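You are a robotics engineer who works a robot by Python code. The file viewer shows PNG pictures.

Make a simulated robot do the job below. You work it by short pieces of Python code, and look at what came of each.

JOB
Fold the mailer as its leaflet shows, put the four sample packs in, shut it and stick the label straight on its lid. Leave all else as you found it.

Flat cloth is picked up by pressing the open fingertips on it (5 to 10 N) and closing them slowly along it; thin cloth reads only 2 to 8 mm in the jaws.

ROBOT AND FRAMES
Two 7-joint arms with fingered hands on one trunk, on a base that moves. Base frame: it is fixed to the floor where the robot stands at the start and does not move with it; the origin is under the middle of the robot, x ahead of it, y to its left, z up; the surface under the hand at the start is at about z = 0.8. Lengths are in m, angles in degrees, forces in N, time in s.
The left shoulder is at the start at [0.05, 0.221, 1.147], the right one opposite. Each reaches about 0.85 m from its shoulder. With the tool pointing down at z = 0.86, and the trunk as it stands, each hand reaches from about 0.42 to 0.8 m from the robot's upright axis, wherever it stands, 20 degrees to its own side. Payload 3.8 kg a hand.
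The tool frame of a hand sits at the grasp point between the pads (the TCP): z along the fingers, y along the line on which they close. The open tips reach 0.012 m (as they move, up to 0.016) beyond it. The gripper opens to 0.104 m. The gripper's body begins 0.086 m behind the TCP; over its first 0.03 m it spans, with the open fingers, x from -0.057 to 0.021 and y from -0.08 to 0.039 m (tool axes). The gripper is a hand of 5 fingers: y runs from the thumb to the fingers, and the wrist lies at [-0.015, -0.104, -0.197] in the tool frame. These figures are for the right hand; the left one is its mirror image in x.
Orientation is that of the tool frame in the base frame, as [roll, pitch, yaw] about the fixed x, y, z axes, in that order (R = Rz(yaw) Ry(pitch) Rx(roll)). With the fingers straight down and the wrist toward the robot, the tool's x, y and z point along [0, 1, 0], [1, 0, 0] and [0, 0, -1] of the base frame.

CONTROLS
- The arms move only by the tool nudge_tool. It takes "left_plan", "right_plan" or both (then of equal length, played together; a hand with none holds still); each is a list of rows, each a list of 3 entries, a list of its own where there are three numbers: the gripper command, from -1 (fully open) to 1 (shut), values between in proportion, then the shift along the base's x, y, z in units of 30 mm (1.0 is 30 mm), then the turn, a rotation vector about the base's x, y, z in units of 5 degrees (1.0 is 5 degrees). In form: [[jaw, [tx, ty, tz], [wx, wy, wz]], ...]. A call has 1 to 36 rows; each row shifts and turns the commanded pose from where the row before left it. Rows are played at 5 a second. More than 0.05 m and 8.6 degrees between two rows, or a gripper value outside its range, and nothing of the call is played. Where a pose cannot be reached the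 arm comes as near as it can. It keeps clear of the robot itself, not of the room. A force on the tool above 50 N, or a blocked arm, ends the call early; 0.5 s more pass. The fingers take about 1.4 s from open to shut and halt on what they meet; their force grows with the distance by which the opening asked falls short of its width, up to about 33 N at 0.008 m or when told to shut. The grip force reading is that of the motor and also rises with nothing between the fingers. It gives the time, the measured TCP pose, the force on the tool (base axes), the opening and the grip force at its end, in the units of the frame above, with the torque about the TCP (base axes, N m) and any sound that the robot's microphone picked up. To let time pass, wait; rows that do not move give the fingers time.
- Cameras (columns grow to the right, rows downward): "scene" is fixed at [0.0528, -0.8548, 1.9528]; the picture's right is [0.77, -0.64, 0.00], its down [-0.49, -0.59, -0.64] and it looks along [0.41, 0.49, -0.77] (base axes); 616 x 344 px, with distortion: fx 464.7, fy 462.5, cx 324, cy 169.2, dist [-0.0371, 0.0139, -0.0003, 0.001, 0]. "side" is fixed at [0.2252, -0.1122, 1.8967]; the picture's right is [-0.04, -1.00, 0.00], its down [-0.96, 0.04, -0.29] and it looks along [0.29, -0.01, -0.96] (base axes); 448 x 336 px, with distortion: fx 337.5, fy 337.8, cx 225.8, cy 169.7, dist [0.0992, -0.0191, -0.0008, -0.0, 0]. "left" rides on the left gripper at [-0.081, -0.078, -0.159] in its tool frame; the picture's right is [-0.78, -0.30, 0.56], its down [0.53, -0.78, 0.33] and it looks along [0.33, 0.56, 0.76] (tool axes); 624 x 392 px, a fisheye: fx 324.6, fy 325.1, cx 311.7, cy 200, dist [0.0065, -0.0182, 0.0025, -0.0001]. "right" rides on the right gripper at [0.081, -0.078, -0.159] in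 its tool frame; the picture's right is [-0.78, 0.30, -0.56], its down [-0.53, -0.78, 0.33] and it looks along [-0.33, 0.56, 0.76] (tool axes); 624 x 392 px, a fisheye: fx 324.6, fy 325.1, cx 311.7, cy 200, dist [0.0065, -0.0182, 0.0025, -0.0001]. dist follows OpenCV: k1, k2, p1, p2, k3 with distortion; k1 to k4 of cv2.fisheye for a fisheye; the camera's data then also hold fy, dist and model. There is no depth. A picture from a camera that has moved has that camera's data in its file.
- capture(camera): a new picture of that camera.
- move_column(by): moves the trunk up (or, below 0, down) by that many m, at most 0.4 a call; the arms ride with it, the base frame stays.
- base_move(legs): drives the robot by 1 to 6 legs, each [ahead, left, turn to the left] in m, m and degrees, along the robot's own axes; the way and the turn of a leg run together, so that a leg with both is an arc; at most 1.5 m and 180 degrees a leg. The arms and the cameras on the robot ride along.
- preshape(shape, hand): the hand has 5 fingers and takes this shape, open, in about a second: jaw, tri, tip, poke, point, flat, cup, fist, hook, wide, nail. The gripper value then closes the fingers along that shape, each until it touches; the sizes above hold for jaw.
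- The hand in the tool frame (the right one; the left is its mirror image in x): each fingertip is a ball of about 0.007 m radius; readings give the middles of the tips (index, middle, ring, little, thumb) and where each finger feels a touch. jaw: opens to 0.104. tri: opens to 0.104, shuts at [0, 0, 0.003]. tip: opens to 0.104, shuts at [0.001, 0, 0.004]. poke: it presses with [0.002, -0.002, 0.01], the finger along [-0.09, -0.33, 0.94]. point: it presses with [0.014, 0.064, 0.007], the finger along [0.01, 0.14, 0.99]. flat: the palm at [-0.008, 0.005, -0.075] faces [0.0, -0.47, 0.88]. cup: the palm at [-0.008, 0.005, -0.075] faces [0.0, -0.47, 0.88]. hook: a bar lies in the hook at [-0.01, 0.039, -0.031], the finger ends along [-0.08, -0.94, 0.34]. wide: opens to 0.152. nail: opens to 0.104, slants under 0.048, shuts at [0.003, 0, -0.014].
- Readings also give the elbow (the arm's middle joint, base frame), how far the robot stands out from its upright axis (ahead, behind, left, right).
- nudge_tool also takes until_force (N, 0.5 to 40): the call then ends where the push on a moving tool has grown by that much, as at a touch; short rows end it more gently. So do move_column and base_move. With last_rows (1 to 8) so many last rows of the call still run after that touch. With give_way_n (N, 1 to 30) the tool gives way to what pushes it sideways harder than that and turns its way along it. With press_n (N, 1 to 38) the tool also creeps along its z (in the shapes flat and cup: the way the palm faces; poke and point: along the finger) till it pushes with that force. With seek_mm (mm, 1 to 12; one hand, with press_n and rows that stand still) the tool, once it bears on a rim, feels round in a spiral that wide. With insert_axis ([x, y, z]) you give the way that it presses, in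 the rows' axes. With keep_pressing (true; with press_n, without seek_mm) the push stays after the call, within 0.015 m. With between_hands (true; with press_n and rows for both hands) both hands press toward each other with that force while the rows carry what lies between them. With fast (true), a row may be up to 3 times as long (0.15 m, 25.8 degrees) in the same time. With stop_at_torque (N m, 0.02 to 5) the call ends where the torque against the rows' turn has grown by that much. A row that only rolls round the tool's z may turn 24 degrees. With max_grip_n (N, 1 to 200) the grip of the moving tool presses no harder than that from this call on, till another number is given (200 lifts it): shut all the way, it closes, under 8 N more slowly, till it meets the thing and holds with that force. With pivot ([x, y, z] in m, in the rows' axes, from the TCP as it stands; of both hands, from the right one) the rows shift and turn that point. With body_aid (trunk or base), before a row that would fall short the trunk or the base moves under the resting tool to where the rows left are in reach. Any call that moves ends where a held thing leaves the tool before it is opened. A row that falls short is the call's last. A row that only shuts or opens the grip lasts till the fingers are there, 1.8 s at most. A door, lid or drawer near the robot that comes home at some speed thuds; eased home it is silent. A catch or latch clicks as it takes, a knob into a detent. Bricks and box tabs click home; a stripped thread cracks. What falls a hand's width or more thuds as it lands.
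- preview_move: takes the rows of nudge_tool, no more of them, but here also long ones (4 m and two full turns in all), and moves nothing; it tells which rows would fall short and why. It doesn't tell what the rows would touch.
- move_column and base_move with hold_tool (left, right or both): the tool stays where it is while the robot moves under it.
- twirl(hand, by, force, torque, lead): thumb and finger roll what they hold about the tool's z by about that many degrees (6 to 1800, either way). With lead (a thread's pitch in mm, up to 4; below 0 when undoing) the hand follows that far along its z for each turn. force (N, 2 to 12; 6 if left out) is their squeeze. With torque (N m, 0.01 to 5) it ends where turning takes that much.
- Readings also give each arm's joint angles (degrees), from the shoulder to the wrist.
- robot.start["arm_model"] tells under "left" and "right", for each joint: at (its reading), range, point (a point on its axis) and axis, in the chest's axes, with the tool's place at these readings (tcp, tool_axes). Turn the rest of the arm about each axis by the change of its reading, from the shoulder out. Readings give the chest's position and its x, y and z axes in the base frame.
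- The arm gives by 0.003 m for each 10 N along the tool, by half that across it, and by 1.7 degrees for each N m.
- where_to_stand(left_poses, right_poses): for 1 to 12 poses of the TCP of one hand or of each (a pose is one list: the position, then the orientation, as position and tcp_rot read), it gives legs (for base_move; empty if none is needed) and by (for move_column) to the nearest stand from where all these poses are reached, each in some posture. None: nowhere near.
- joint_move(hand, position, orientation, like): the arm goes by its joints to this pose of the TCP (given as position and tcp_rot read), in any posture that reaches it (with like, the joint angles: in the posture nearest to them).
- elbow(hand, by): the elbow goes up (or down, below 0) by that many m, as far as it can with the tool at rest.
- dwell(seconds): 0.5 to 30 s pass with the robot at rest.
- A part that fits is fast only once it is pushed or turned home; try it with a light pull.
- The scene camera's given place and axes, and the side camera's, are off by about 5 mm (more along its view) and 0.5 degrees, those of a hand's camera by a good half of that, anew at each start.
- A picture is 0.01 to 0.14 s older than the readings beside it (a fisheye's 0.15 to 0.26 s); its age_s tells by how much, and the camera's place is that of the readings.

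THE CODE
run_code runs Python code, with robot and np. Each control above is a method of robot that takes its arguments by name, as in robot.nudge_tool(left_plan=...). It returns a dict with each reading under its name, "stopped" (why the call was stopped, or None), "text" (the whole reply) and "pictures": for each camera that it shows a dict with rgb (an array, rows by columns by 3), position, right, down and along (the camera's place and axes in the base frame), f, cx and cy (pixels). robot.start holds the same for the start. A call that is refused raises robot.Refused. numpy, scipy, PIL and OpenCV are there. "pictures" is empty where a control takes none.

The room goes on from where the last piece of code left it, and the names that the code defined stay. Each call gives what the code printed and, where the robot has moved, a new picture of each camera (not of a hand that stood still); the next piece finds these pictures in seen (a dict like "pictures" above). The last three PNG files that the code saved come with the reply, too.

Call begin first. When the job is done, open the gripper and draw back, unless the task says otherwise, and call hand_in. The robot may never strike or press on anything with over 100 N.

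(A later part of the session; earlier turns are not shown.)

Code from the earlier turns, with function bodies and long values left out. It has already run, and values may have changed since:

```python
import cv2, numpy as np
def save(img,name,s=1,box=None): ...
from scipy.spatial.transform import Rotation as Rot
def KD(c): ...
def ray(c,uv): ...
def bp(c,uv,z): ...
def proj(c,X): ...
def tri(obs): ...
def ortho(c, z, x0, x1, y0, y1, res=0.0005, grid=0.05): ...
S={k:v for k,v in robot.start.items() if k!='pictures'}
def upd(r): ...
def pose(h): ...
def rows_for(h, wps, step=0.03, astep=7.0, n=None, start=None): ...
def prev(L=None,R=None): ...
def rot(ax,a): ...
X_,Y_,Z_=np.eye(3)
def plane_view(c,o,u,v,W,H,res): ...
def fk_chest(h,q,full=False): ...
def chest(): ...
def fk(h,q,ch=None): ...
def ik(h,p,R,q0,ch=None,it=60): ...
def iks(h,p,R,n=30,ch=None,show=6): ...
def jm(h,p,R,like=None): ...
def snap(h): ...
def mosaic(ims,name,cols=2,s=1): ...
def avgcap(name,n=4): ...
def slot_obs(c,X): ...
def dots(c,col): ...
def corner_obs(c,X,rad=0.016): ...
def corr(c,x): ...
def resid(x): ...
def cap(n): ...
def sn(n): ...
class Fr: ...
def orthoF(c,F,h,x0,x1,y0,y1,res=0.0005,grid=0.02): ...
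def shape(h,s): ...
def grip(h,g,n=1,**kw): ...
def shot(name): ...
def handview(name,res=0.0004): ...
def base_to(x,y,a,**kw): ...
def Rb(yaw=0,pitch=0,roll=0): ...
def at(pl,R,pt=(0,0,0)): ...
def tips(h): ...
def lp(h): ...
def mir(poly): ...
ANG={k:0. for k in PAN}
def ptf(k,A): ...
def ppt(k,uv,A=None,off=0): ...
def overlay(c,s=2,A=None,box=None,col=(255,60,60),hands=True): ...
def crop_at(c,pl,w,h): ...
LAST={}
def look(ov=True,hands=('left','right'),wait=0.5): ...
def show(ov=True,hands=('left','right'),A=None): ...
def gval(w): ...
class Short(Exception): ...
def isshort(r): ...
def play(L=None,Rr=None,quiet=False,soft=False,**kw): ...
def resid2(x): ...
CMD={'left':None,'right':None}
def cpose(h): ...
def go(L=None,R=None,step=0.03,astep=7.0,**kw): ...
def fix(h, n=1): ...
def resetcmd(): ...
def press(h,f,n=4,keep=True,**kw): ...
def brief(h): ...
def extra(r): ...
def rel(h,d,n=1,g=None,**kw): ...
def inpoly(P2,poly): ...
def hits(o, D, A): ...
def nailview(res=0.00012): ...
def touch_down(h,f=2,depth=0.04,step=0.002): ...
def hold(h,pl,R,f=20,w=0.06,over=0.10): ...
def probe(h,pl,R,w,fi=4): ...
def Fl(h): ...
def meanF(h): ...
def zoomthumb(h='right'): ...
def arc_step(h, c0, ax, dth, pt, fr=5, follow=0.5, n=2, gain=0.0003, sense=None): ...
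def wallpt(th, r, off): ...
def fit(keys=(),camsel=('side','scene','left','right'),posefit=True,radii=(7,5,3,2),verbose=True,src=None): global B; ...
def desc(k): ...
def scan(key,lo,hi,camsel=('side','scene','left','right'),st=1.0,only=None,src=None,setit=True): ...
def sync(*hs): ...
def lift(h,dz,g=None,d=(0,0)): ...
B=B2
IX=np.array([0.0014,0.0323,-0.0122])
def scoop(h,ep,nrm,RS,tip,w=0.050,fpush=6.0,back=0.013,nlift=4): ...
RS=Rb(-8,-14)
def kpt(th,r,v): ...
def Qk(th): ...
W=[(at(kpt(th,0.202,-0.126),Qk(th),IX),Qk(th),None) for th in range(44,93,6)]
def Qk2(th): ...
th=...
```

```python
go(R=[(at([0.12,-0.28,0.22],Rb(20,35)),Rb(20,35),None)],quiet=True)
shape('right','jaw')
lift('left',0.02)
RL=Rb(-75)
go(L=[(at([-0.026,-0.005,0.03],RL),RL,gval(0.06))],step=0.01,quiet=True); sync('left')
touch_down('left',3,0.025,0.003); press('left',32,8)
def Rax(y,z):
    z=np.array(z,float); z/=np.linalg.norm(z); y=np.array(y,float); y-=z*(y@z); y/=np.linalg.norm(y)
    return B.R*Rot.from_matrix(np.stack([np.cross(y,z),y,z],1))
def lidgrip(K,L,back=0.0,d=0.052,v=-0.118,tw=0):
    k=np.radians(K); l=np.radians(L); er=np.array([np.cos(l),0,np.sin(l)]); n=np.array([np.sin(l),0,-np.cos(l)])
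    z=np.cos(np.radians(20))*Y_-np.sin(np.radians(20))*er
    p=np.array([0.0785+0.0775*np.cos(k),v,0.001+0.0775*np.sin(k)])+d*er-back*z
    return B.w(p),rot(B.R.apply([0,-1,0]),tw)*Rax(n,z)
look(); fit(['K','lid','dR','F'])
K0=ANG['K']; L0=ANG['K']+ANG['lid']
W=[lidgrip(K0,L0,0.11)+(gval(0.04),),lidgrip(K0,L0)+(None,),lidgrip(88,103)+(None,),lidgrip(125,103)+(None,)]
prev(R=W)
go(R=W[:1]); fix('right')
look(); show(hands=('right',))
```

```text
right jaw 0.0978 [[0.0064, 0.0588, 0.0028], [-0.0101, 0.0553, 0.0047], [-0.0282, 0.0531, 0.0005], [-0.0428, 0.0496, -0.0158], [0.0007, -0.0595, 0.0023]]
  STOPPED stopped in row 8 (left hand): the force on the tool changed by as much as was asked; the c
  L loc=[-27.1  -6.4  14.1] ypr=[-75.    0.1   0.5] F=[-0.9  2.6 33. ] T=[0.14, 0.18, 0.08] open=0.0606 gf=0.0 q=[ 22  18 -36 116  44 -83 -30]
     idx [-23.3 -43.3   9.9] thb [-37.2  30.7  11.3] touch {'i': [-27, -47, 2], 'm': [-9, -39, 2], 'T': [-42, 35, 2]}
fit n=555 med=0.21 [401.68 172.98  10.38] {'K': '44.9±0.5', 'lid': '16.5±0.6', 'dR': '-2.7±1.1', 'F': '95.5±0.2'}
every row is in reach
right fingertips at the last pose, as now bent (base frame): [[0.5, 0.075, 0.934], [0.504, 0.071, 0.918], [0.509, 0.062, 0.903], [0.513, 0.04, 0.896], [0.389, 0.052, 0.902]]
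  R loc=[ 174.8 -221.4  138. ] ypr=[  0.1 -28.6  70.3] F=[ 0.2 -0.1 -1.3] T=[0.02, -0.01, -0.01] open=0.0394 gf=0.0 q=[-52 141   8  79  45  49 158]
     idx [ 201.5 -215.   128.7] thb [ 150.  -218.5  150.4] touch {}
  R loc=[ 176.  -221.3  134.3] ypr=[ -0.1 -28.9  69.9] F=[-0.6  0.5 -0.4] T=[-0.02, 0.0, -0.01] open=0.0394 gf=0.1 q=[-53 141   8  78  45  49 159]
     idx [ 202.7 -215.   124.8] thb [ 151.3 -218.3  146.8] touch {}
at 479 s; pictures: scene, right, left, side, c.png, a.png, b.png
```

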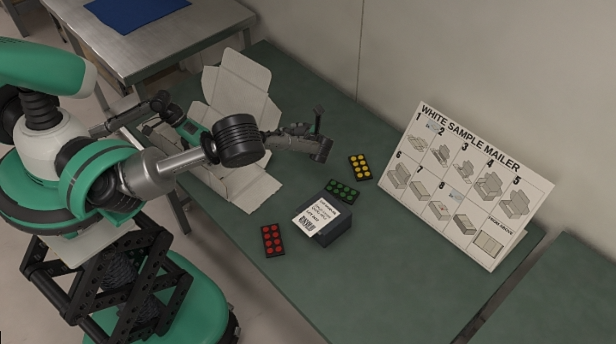

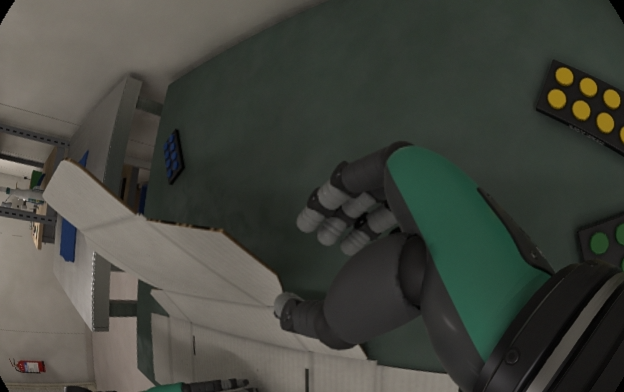

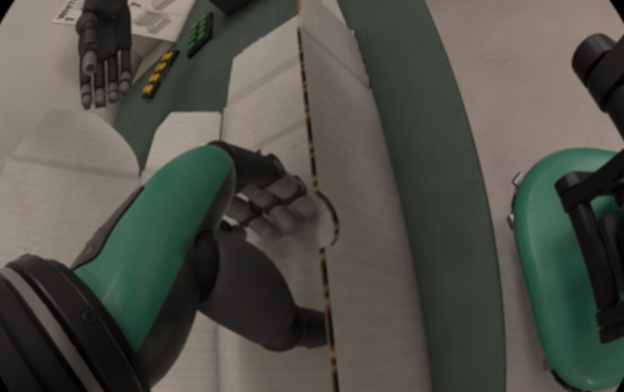

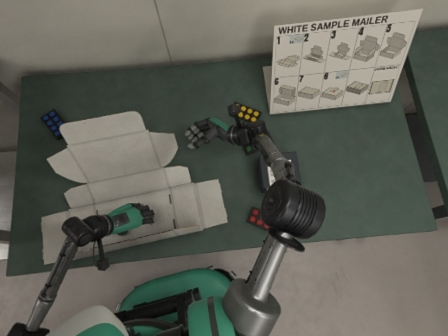

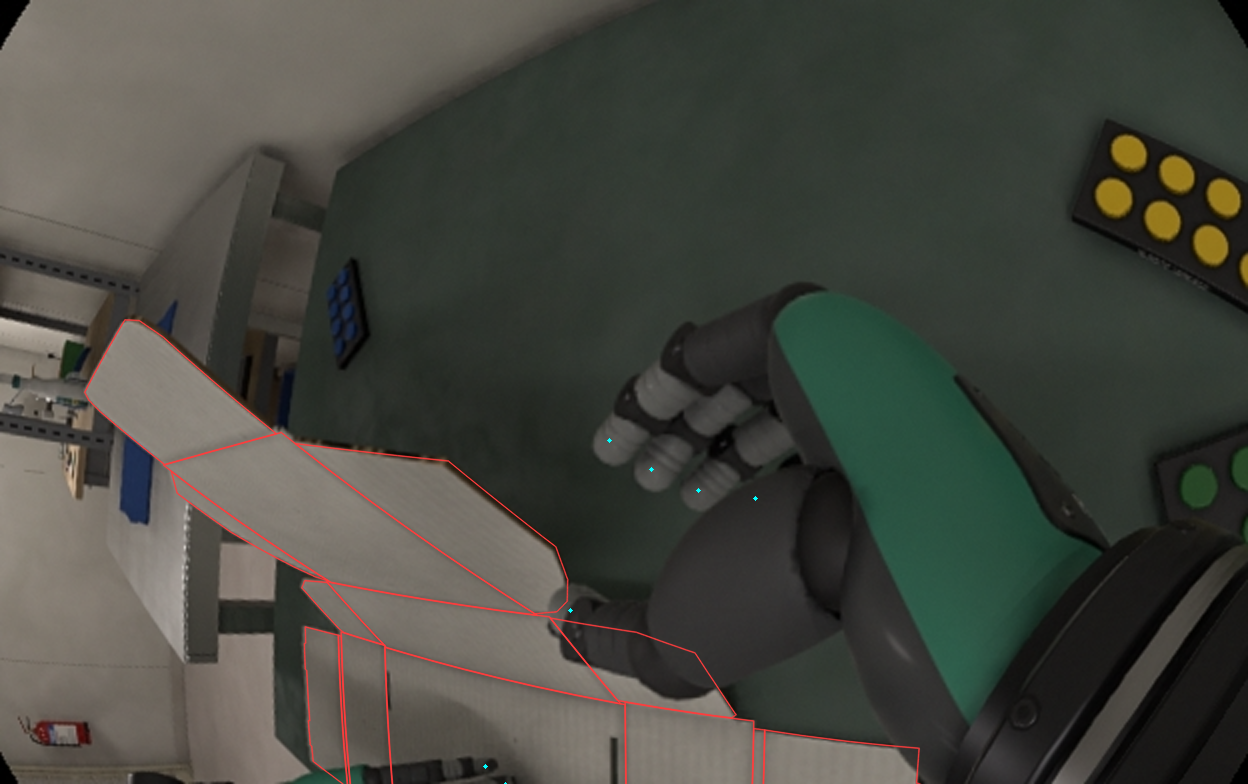

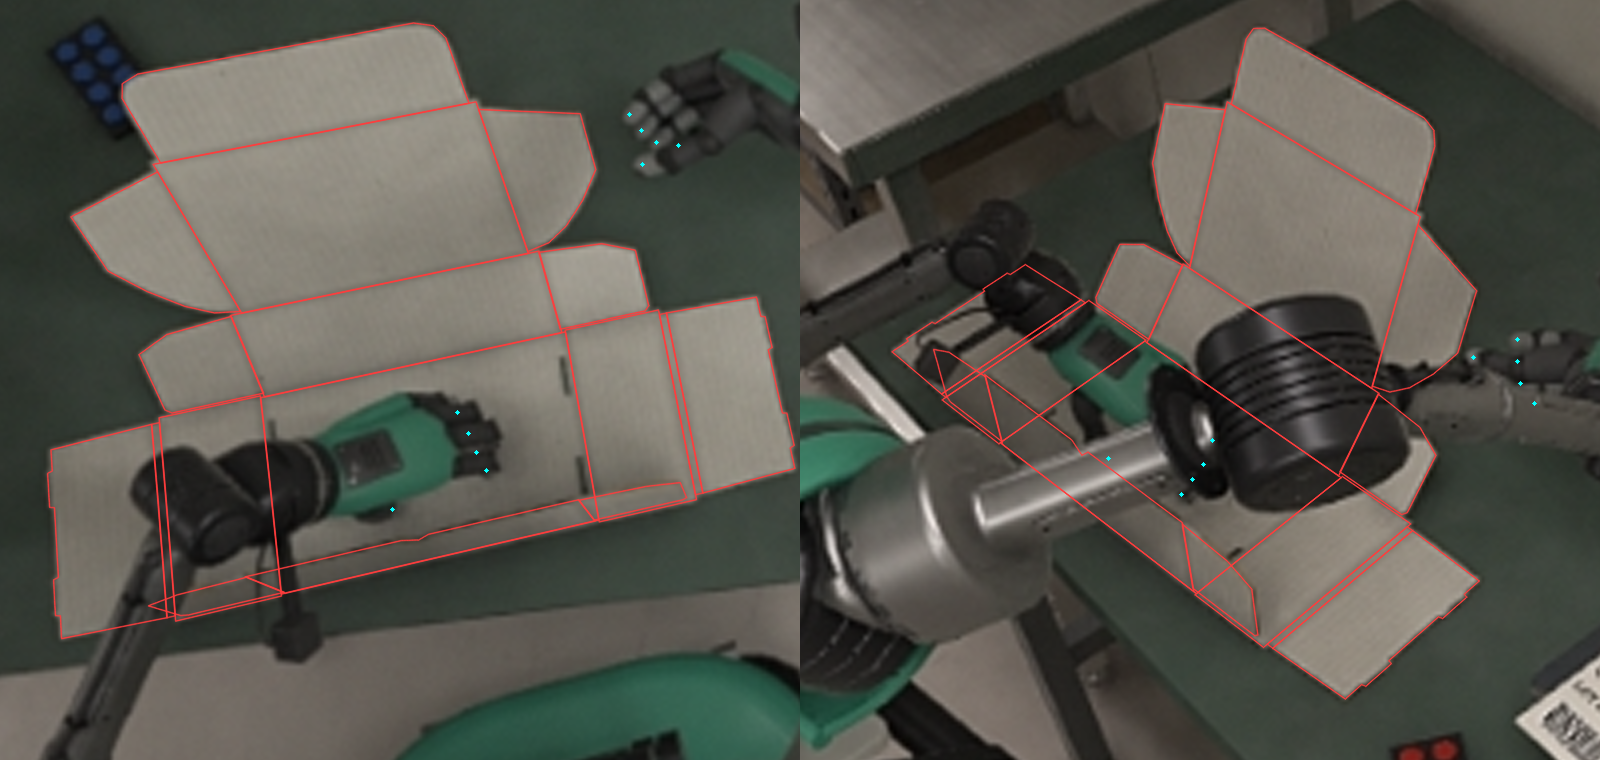

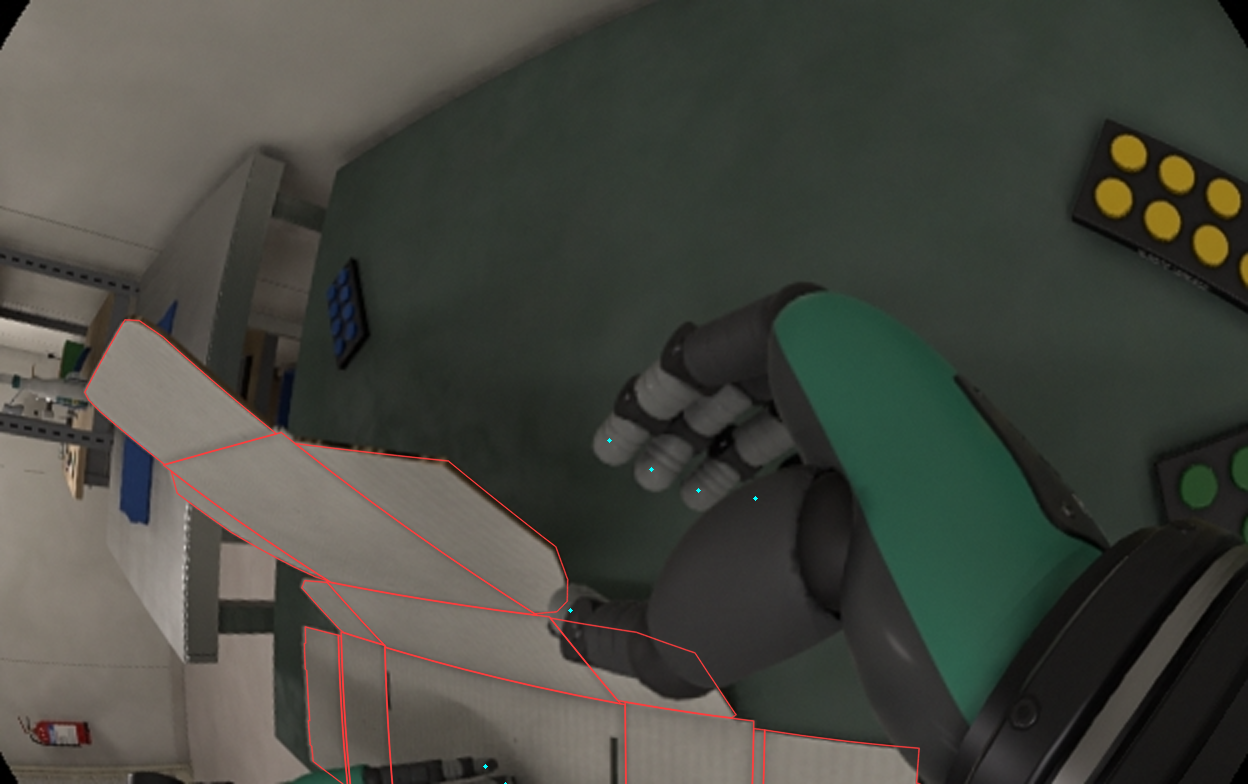

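```python
prev(R=W[1:])
for w in W:
    print('--'); iks('right',w[0],w[1],n=30,show=4)
```

```text
every row is in reach
right fingertips at the last pose, as now bent (base frame): [[0.47, 0.072, 0.925], [0.474, 0.067, 0.909], [0.48, 0.058, 0.895], [0.486, 0.043, 0.886], [0.419, 0.059, 0.908]]
--
53.0 [ 42.  52. -30.  78. 108. -62.  39.] elbow [ 0.27 -0.3   1.02]
42.7 [ 36.  41. -12.  78.  93. -72.  41.] elbow [ 0.26 -0.26  0.98]
38.0 [ 35.  36.  -5.  78.  87. -77.  41.] elbow [ 0.26 -0.24  0.97]
33.3 [  36.   38.   -8.   78.  -91.   75. -139.] elbow [ 0.26 -0.25  0.97]
--
55.2 [ 37.  46. -32.  89.  95. -52.  51.] elbow [ 0.26 -0.27  0.99]
55.2 [ 36.  44. -29.  89.  93. -54.  51.] elbow [ 0.26 -0.27  0.98]
55.2 [ 44.  51. -44.  89. 104. -46.  49.] elbow [ 0.27 -0.29  1.02]
44.6 [ 29.  27.  -8.  89.  75. -70.  49.] elbow [ 0.24 -0.21  0.93]
--
28.8 [ 37.  75. -60. 115.  36.  14.  94.] elbow [ 0.21 -0.36  1.08]
28.8 [ 37.  75. -61. 115.  37.  14.  93.] elbow [ 0.21 -0.36  1.08]
28.8 [ 16.  69. -36. 115.  -2.  12. 127.] elbow [ 0.19 -0.36  1.05]
28.8 [ -2.  42.  -5. 115. 103. -31.   4.] elbow [ 0.13 -0.3   0.94]
--
22.2 [ 34.  81. -66. 122.  56.  19.  72.] elbow [ 0.19 -0.38  1.1 ]
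22.2 [  2.  75. -30. 122.  29.  14.  93.] elbow [ 0.17 -0.38  1.07]
22.2 [-13.  21.   8. 122.  90. -47.   2.] elbow [ 0.05 -0.23  0.9 ]
22.2 [-10.   6.  14. 122.  82. -61.   1.] elbow [ 0.04 -0.16  0.88]
at 479 s; pictures: scene, side
```

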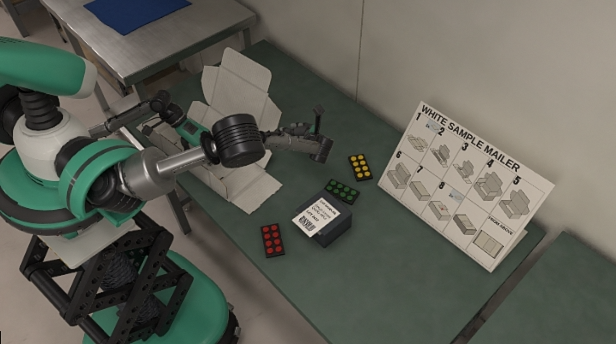

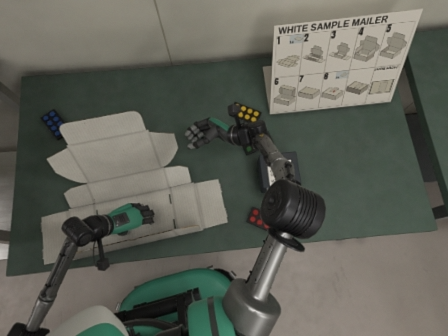

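```python
r=go(R=[lidgrip(K0,L0,0.0)+(None,)],step=0.01,until_force=4); 
fix('right') if CMD['right'] is not None else None
grip('right',1,2,max_grip_n=25)
for K in (53,61,69,77,85,93):
    L=L0+(K-K0)*(103-L0)/(93-K0)
    go(R=[lidgrip(K,L)+(None,3)],quiet=True); print(K,np.round(meanF('right'),1),S['right_torque'],np.round(Fl('left'),1))
brief('right')
ANG.update(K=90,lid=14)
look(); scan('K',75,105,only=['eKL','eKR']); scan('lid',-5,35); fit(['K','lid','dR']); show(hands=('right','left'))
```

```text
R loc=[ 159.8 -117.5  102. ] ypr=[ -0.1 -28.8  69.8] F=[0.  0.  0.5] T=[0.01, 0.0, 0.0] open=0.0394 gf=0.0 q=[-60 142  22  88  48  32 152]
     idx [ 186.4 -111.2   92.5] thb [ 135.  -114.5  114.5] touch {}
  R loc=[ 158.4 -117.8  100.3] ypr=[ -0.2 -28.6  69.8] F=[ 0.3  0.8 -0.4] T=[0.03, -0.02, 0.01] open=0.0394 gf=0.0 q=[-60 142  22  88  48  32 152]
     idx [ 185.1 -111.6   90.9] thb [ 133.6 -114.8  112.7] touch {}
  R loc=[ 158.4 -119.9  101.2] ypr=[ -0.3 -28.5  69.7] F=[0.5 0.7 0.7] T=[-0.01, -0.1, 0.04] open=0.0000 gf=24.9 q=[-60 141  22  88  48  31 152]
     idx [ 164.4 -113.9  102.3] thb [ 152.4 -117.5  105.2] touch {'i': [162, -114, 106], 'm': [153, -120, 89], 'r': [146, -129, 79], 'l': [143, -143, 72], 'T': [155, -118, 102]}
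53 [ 2.1  1.5 -0. ] [0.02, -0.13, 0.0] [-1.5  0.1 32. ]
61 [2.5 1.  0.5] [-0.01, -0.13, 0.0] [-1.4  0.6 32.8]
69 [2.8 0.1 1.4] [0.04, -0.17, 0.01] [-0.8  1.9 31.4]
77 [ 3.   1.3 -1.2] [0.0, -0.15, 0.0] [-1.9  0.3 31.7]
85 [ 2.9 -1.3 -0.5] [-0.04, -0.16, 0.01] [-0.4  1.6 29.4]
93 [ 2.9 -0.5 -0.9] [0.03, -0.18, 0.02] [-1.7  0.4 32.5]
  R loc=[  63.3 -117.5  127.9] ypr=[-0.1 13.3 70.1] F=[ 2.5 -0.5 -1.4] T=[0.03, -0.18, 0.02] open=0.0000 gf=25.1 q=[-66 113  30 116  80  35  63]
     idx [  64.2 -112.3  135.3] thb [  55.9 -115.   124.6] touch {'i': [61, -111, 135], 'm': [67, -118, 113], 'r': [70, -127, 104], 'l': [69, -142, 96], 'T': [60, -116, 126]}
scan K [(92.0, 19.8), (105.0, 18.4)]
scan lid [(15.0, 41.3), (27.0, 26.6), (33.0, 19.1)]
fit n=316 med=0.50 [401.09 172.58  10.26] {'K': '93.2±0.9', 'lid': '13.2±1.2', 'dR': '2.5±4.0'}
at 497 s; pictures: scene, right, side, a.png, b.png, c.png
```

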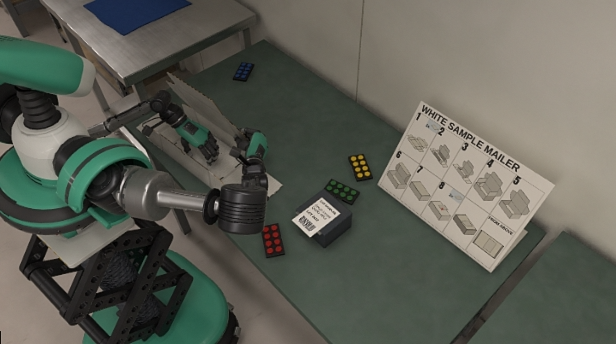

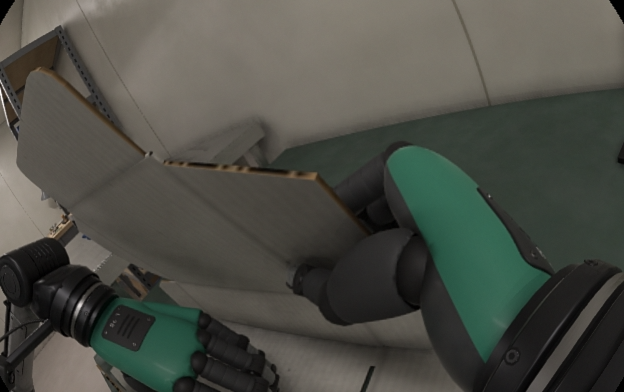

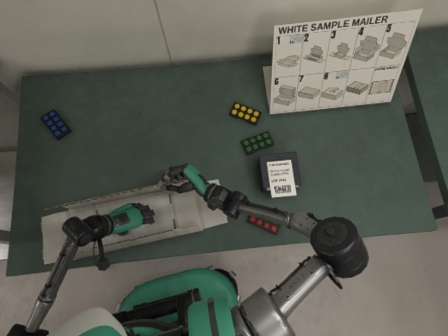

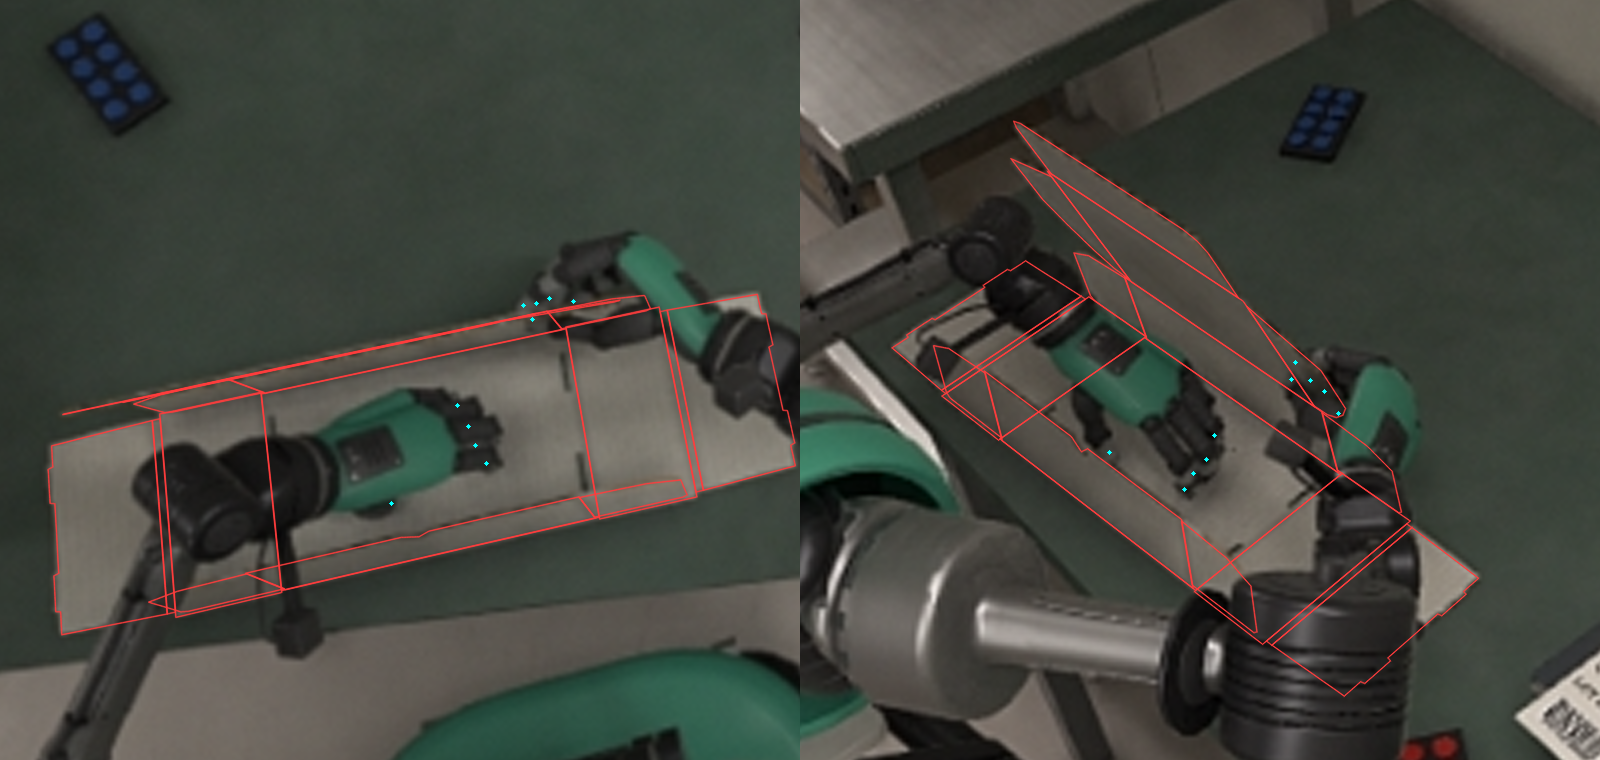

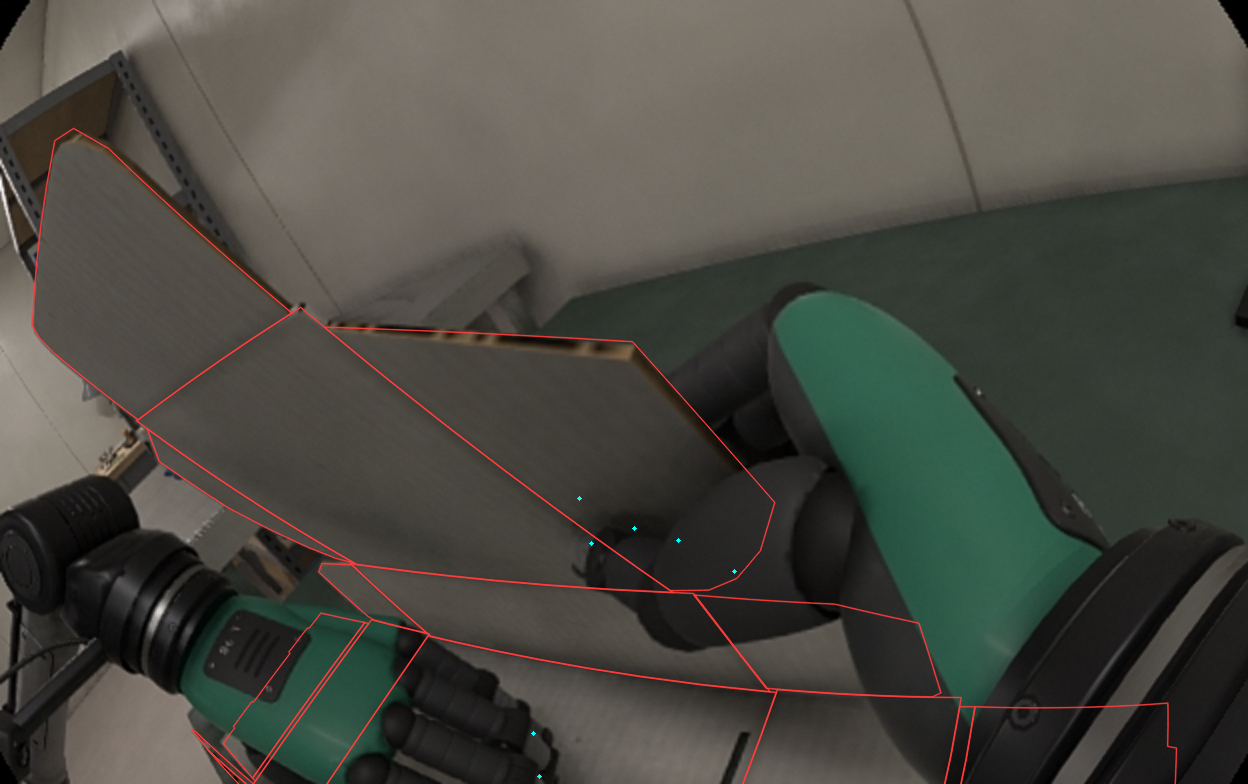

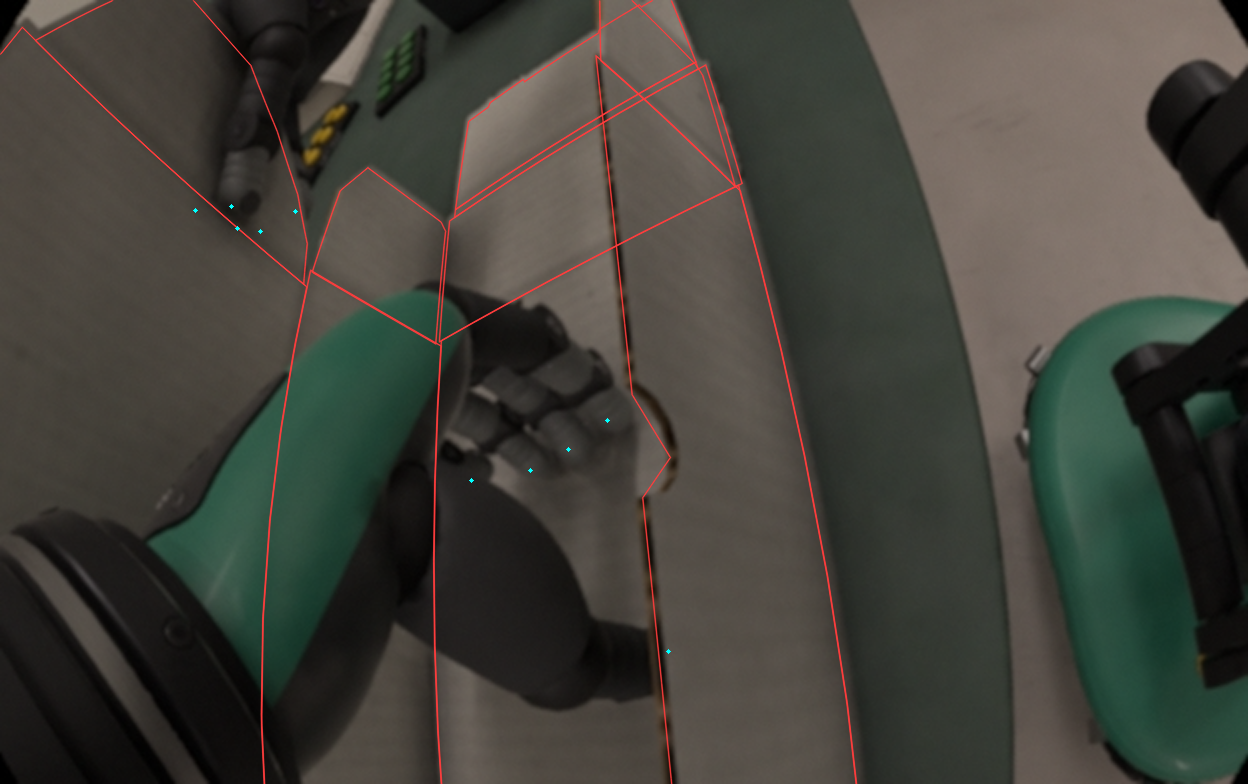

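```python
for K in (99,105,111,117,122,126):
    go(R=[lidgrip(K,103)+(None,3)],quiet=True); print(K,np.round(meanF('right'),1),S['right_torque'],np.round(Fl('left'),1),S['left_torque'],S['right_joint angles'])
    if np.linalg.norm(Fl('right'))>14: break
brief('right'); brief('left')
ANG.update(K=K-5,lid=-8)
look(); scan('K',105,135,only=['eKL','eKR']); scan('lid',-35,15); fit(['K','lid','dR']); show(hands=('right','left'))
```

```text
99 [ 2.9 -0.6  0.4] [0.08, -0.25, 0.03] [-2.4  0.5 32. ] [0.09, 0.13, -0.02] [-58.4, 114.5, 21.6, 118.3, 83.6, 37.9, 61.1]
105 [3.2 0.6 0.3] [0.06, -0.21, 0.02] [-1.4  0.3 31.8] [0.13, 0.17, -0.06] [-58.5, 115.7, 19.4, 118.6, 84.8, 40.2, 59.5]
111 [5.3 2.3 1. ] [0.02, -0.22, -0.03] [-2.2  0.1 32.3] [0.16, 0.16, -0.06] [-58.3, 114.7, 18.6, 119.6, 84.4, 40.2, 58.5]
117 [ 5.6 -0.1  3.2] [0.03, -0.16, -0.03] [-0.7  0.3 31.9] [0.14, 0.17, -0.01] [-58.7, 114.1, 18.2, 120.3, 84.4, 40.5, 57.5]
122 [ 7.9 -0.8  5.9] [-0.03, -0.19, -0.03] [-2.9  0.9 31.9] [0.2, 0.04, 0.0] [-59.2, 113.7, 18.1, 120.7, 84.3, 40.9, 56.7]
126 [12.8 -0.3  7.1] [0.08, -0.23, -0.07] [-5.1  0.4 33.3] [0.2, -0.14, -0.04] [-59.4, 113.3, 17.9, 121.0, 84.3, 41.3, 56.1]
  R loc=[  26.5 -118.9  118.5] ypr=[-0.2 13.9 70.5] F=[11.9 -0.8  7.8] T=[0.08, -0.23, -0.07] open=0.0000 gf=25.5 q=[-59 113  18 121  84  41  56]
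     idx [  31.7 -113.6  121.4] thb [  20.7 -116.7  116.7] touch {'i': [30, -114, 119], 'm': [32, -117, 109], 'r': [35, -129, 94], 'l': [35, -142, 86], 'T': [26, -118, 118]}
  L loc=[-26.2  -7.4  14.6] ypr=[-75.2   0.3   0.7] F=[-5.1  0.4 33.3] T=[0.2, -0.14, -0.04] open=0.0591 gf=0.6 q=[ 21  18 -36 115  44 -82 -30]
     idx [-21.7 -45.9  10.8] thb [-34.9  30.2  12.9] touch {'i': [-25, -50, 4], 'm': [-10, -39, 4], 'T': [-40, 33, 3]}
scan K [(105.0, 13.2), (118.0, 12.4), (135.0, 11.8)]
scan lid [(7.0, 36.8), (0.0, 29.2), (-10.0, 11.7)]
fit n=354 med=0.49 [400.53 172.78   9.69] {'K': '117.5±0.5', 'lid': '-9.8±0.7', 'dR': '16.9±2.2'}
at 506 s; pictures: scene, right, side, a.png, b.png, c.png
```

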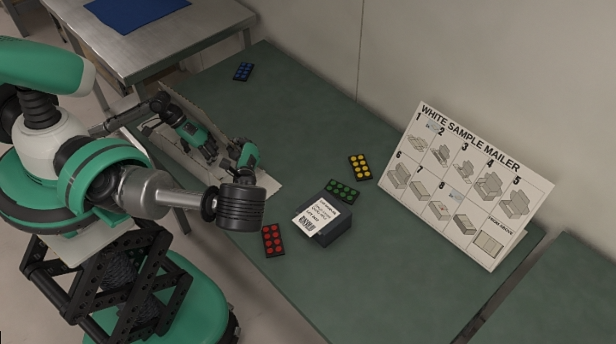

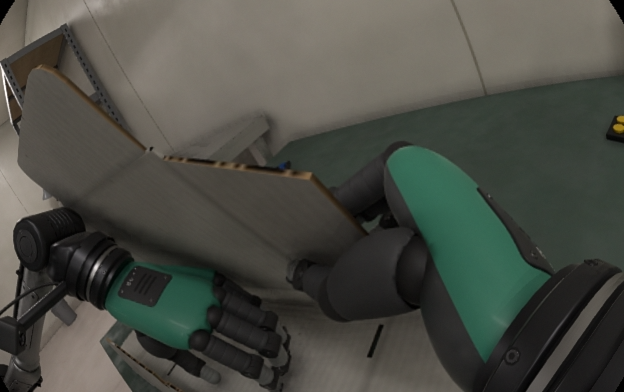

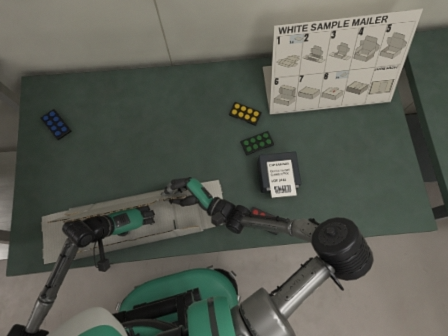

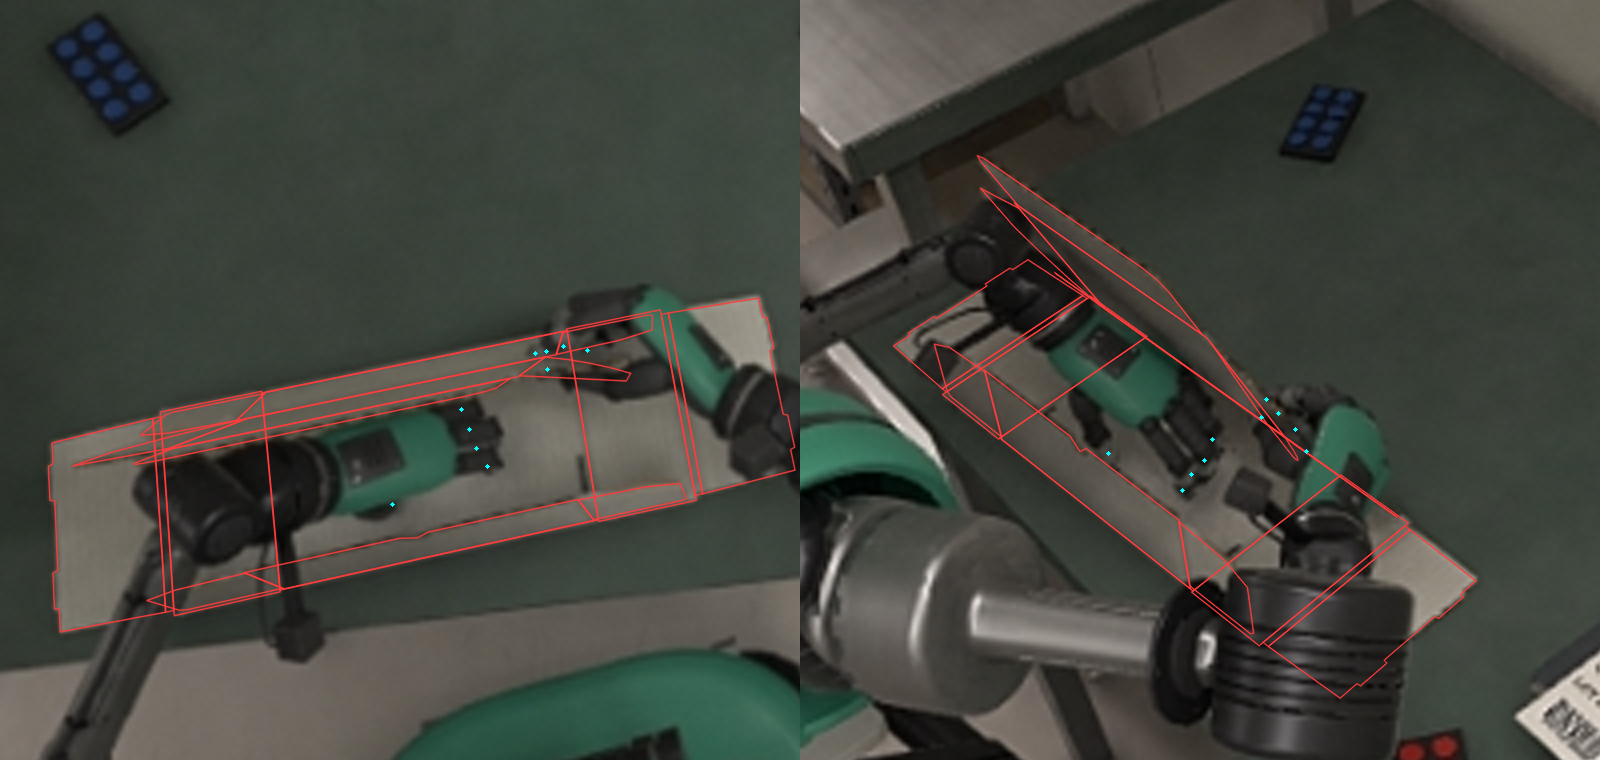

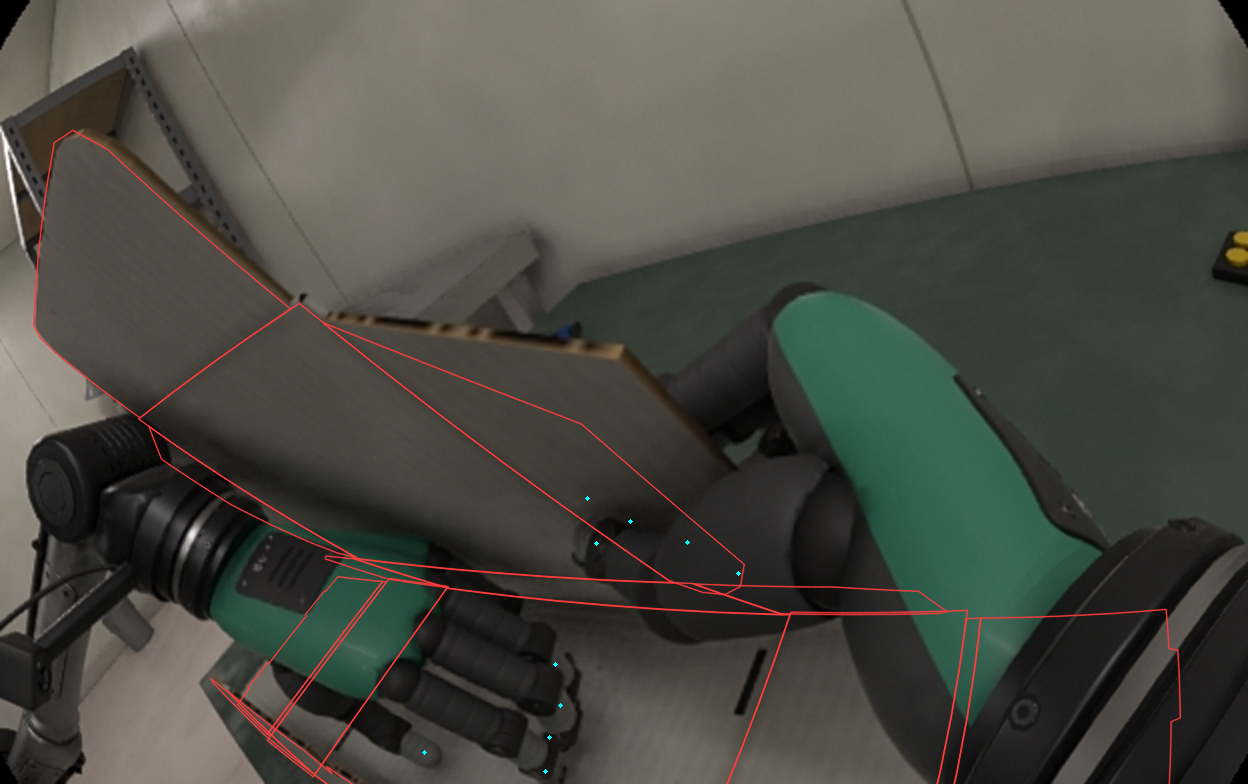

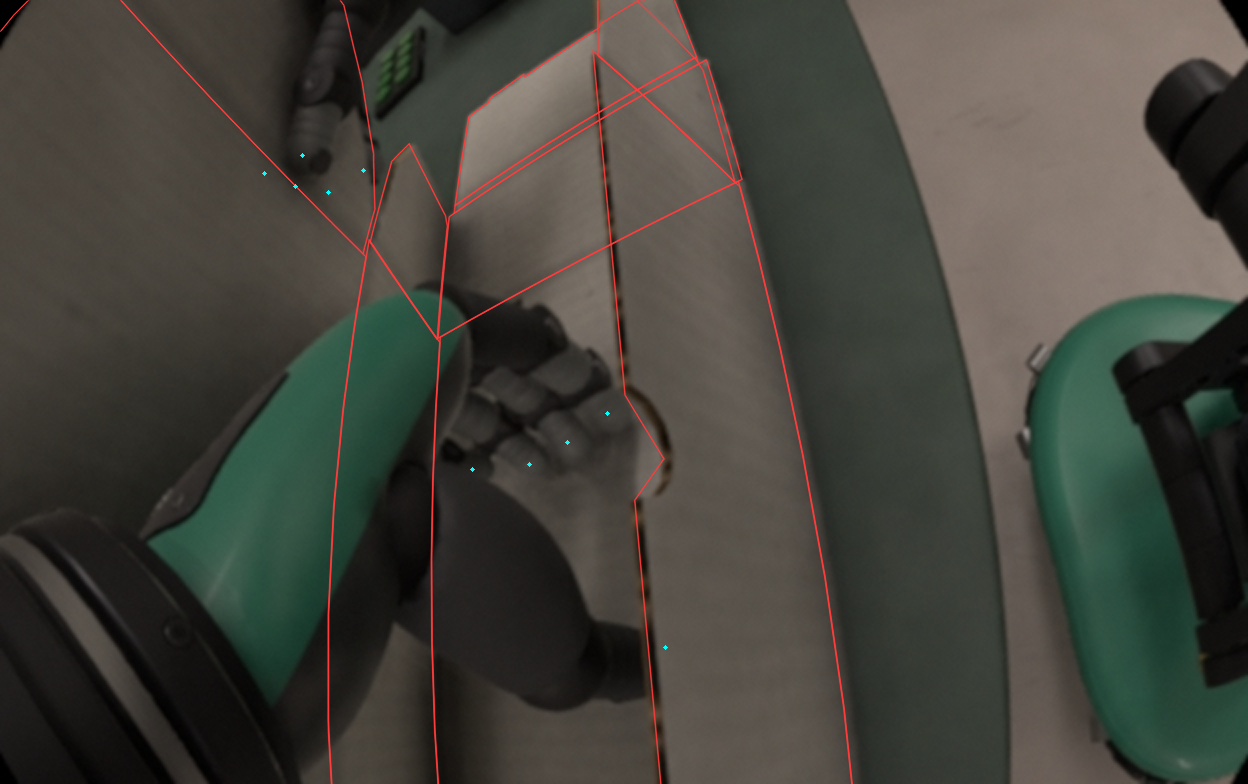

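```python
ANG['dR']=0
for i in range(5):
    upd(robot.dwell(seconds=4.5)); print(np.round(meanF('right'),1),S['right_torque'])
for K,L in ((118,103),(110,101),(102,98),(95,95),(89,91),(84,87)):
    go(R=[lidgrip(K,L)+(None,3)],quiet=True); print(K,np.round(meanF('right'),1),S['right_torque'])
grip('right',gval(0.05),2,quiet=True)
go(R=[lidgrip(84,87,0.11)+(None,)],step=0.015)
ANG.update(K=85,lid=3)
look(); scan('K',70,100,only=['eKL','eKR']); scan('lid',-15,20); fit(['K','lid','F']); show(hands=('right','left'))
```

```text
[13.5 -0.5  4.8] [-0.04, -0.16, -0.05]
[10.8 -1.   6.3] [0.05, -0.2, -0.02]
[11.8 -1.4  4.9] [0.07, -0.18, -0.1]
[11.3 -1.3  5. ] [0.04, -0.16, -0.08]
[11.2 -1.4  4.9] [0.05, -0.17, -0.07]
118 [ 3.1 -0.6  0.9] [0.04, -0.1, -0.01]
110 [ 1.9 -0.7  0. ] [0.0, -0.13, 0.02]
102 [ 0.6 -1.  -0.1] [0.04, -0.04, 0.01]
95 [ 0.4 -1.3 -1.8] [0.04, -0.05, 0.0]
89 [ 0.1 -0.9  1.8] [0.05, -0.01, 0.02]
84 [ 0.8 -1.2 -0.1] [-0.02, -0.07, -0.01]
  R loc=[  91.3 -221.9  166.2] ypr=[ 0.1 -3.1 69.8] F=[-0.1 -0.5 -1.2] T=[0.02, 0.01, -0.01] open=0.0488 gf=0.0 q=[-30 125  -6 108  62  42 110]
     idx [ 123.4 -216.4  168.7] thb [  58.6 -219.   165.5] touch {}
scan K [(87.0, 23.5)]
scan lid [(-2.0, 61.4), (15.0, 19.9)]
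fit n=527 med=0.24 [400.66 172.43   9.6 ] {'K': '87.1±0.4', 'lid': '-2.2±0.5', 'F': '96.7±0.2'}
at 545 s; pictures: scene, right, side, a.png, b.png, c.png
```

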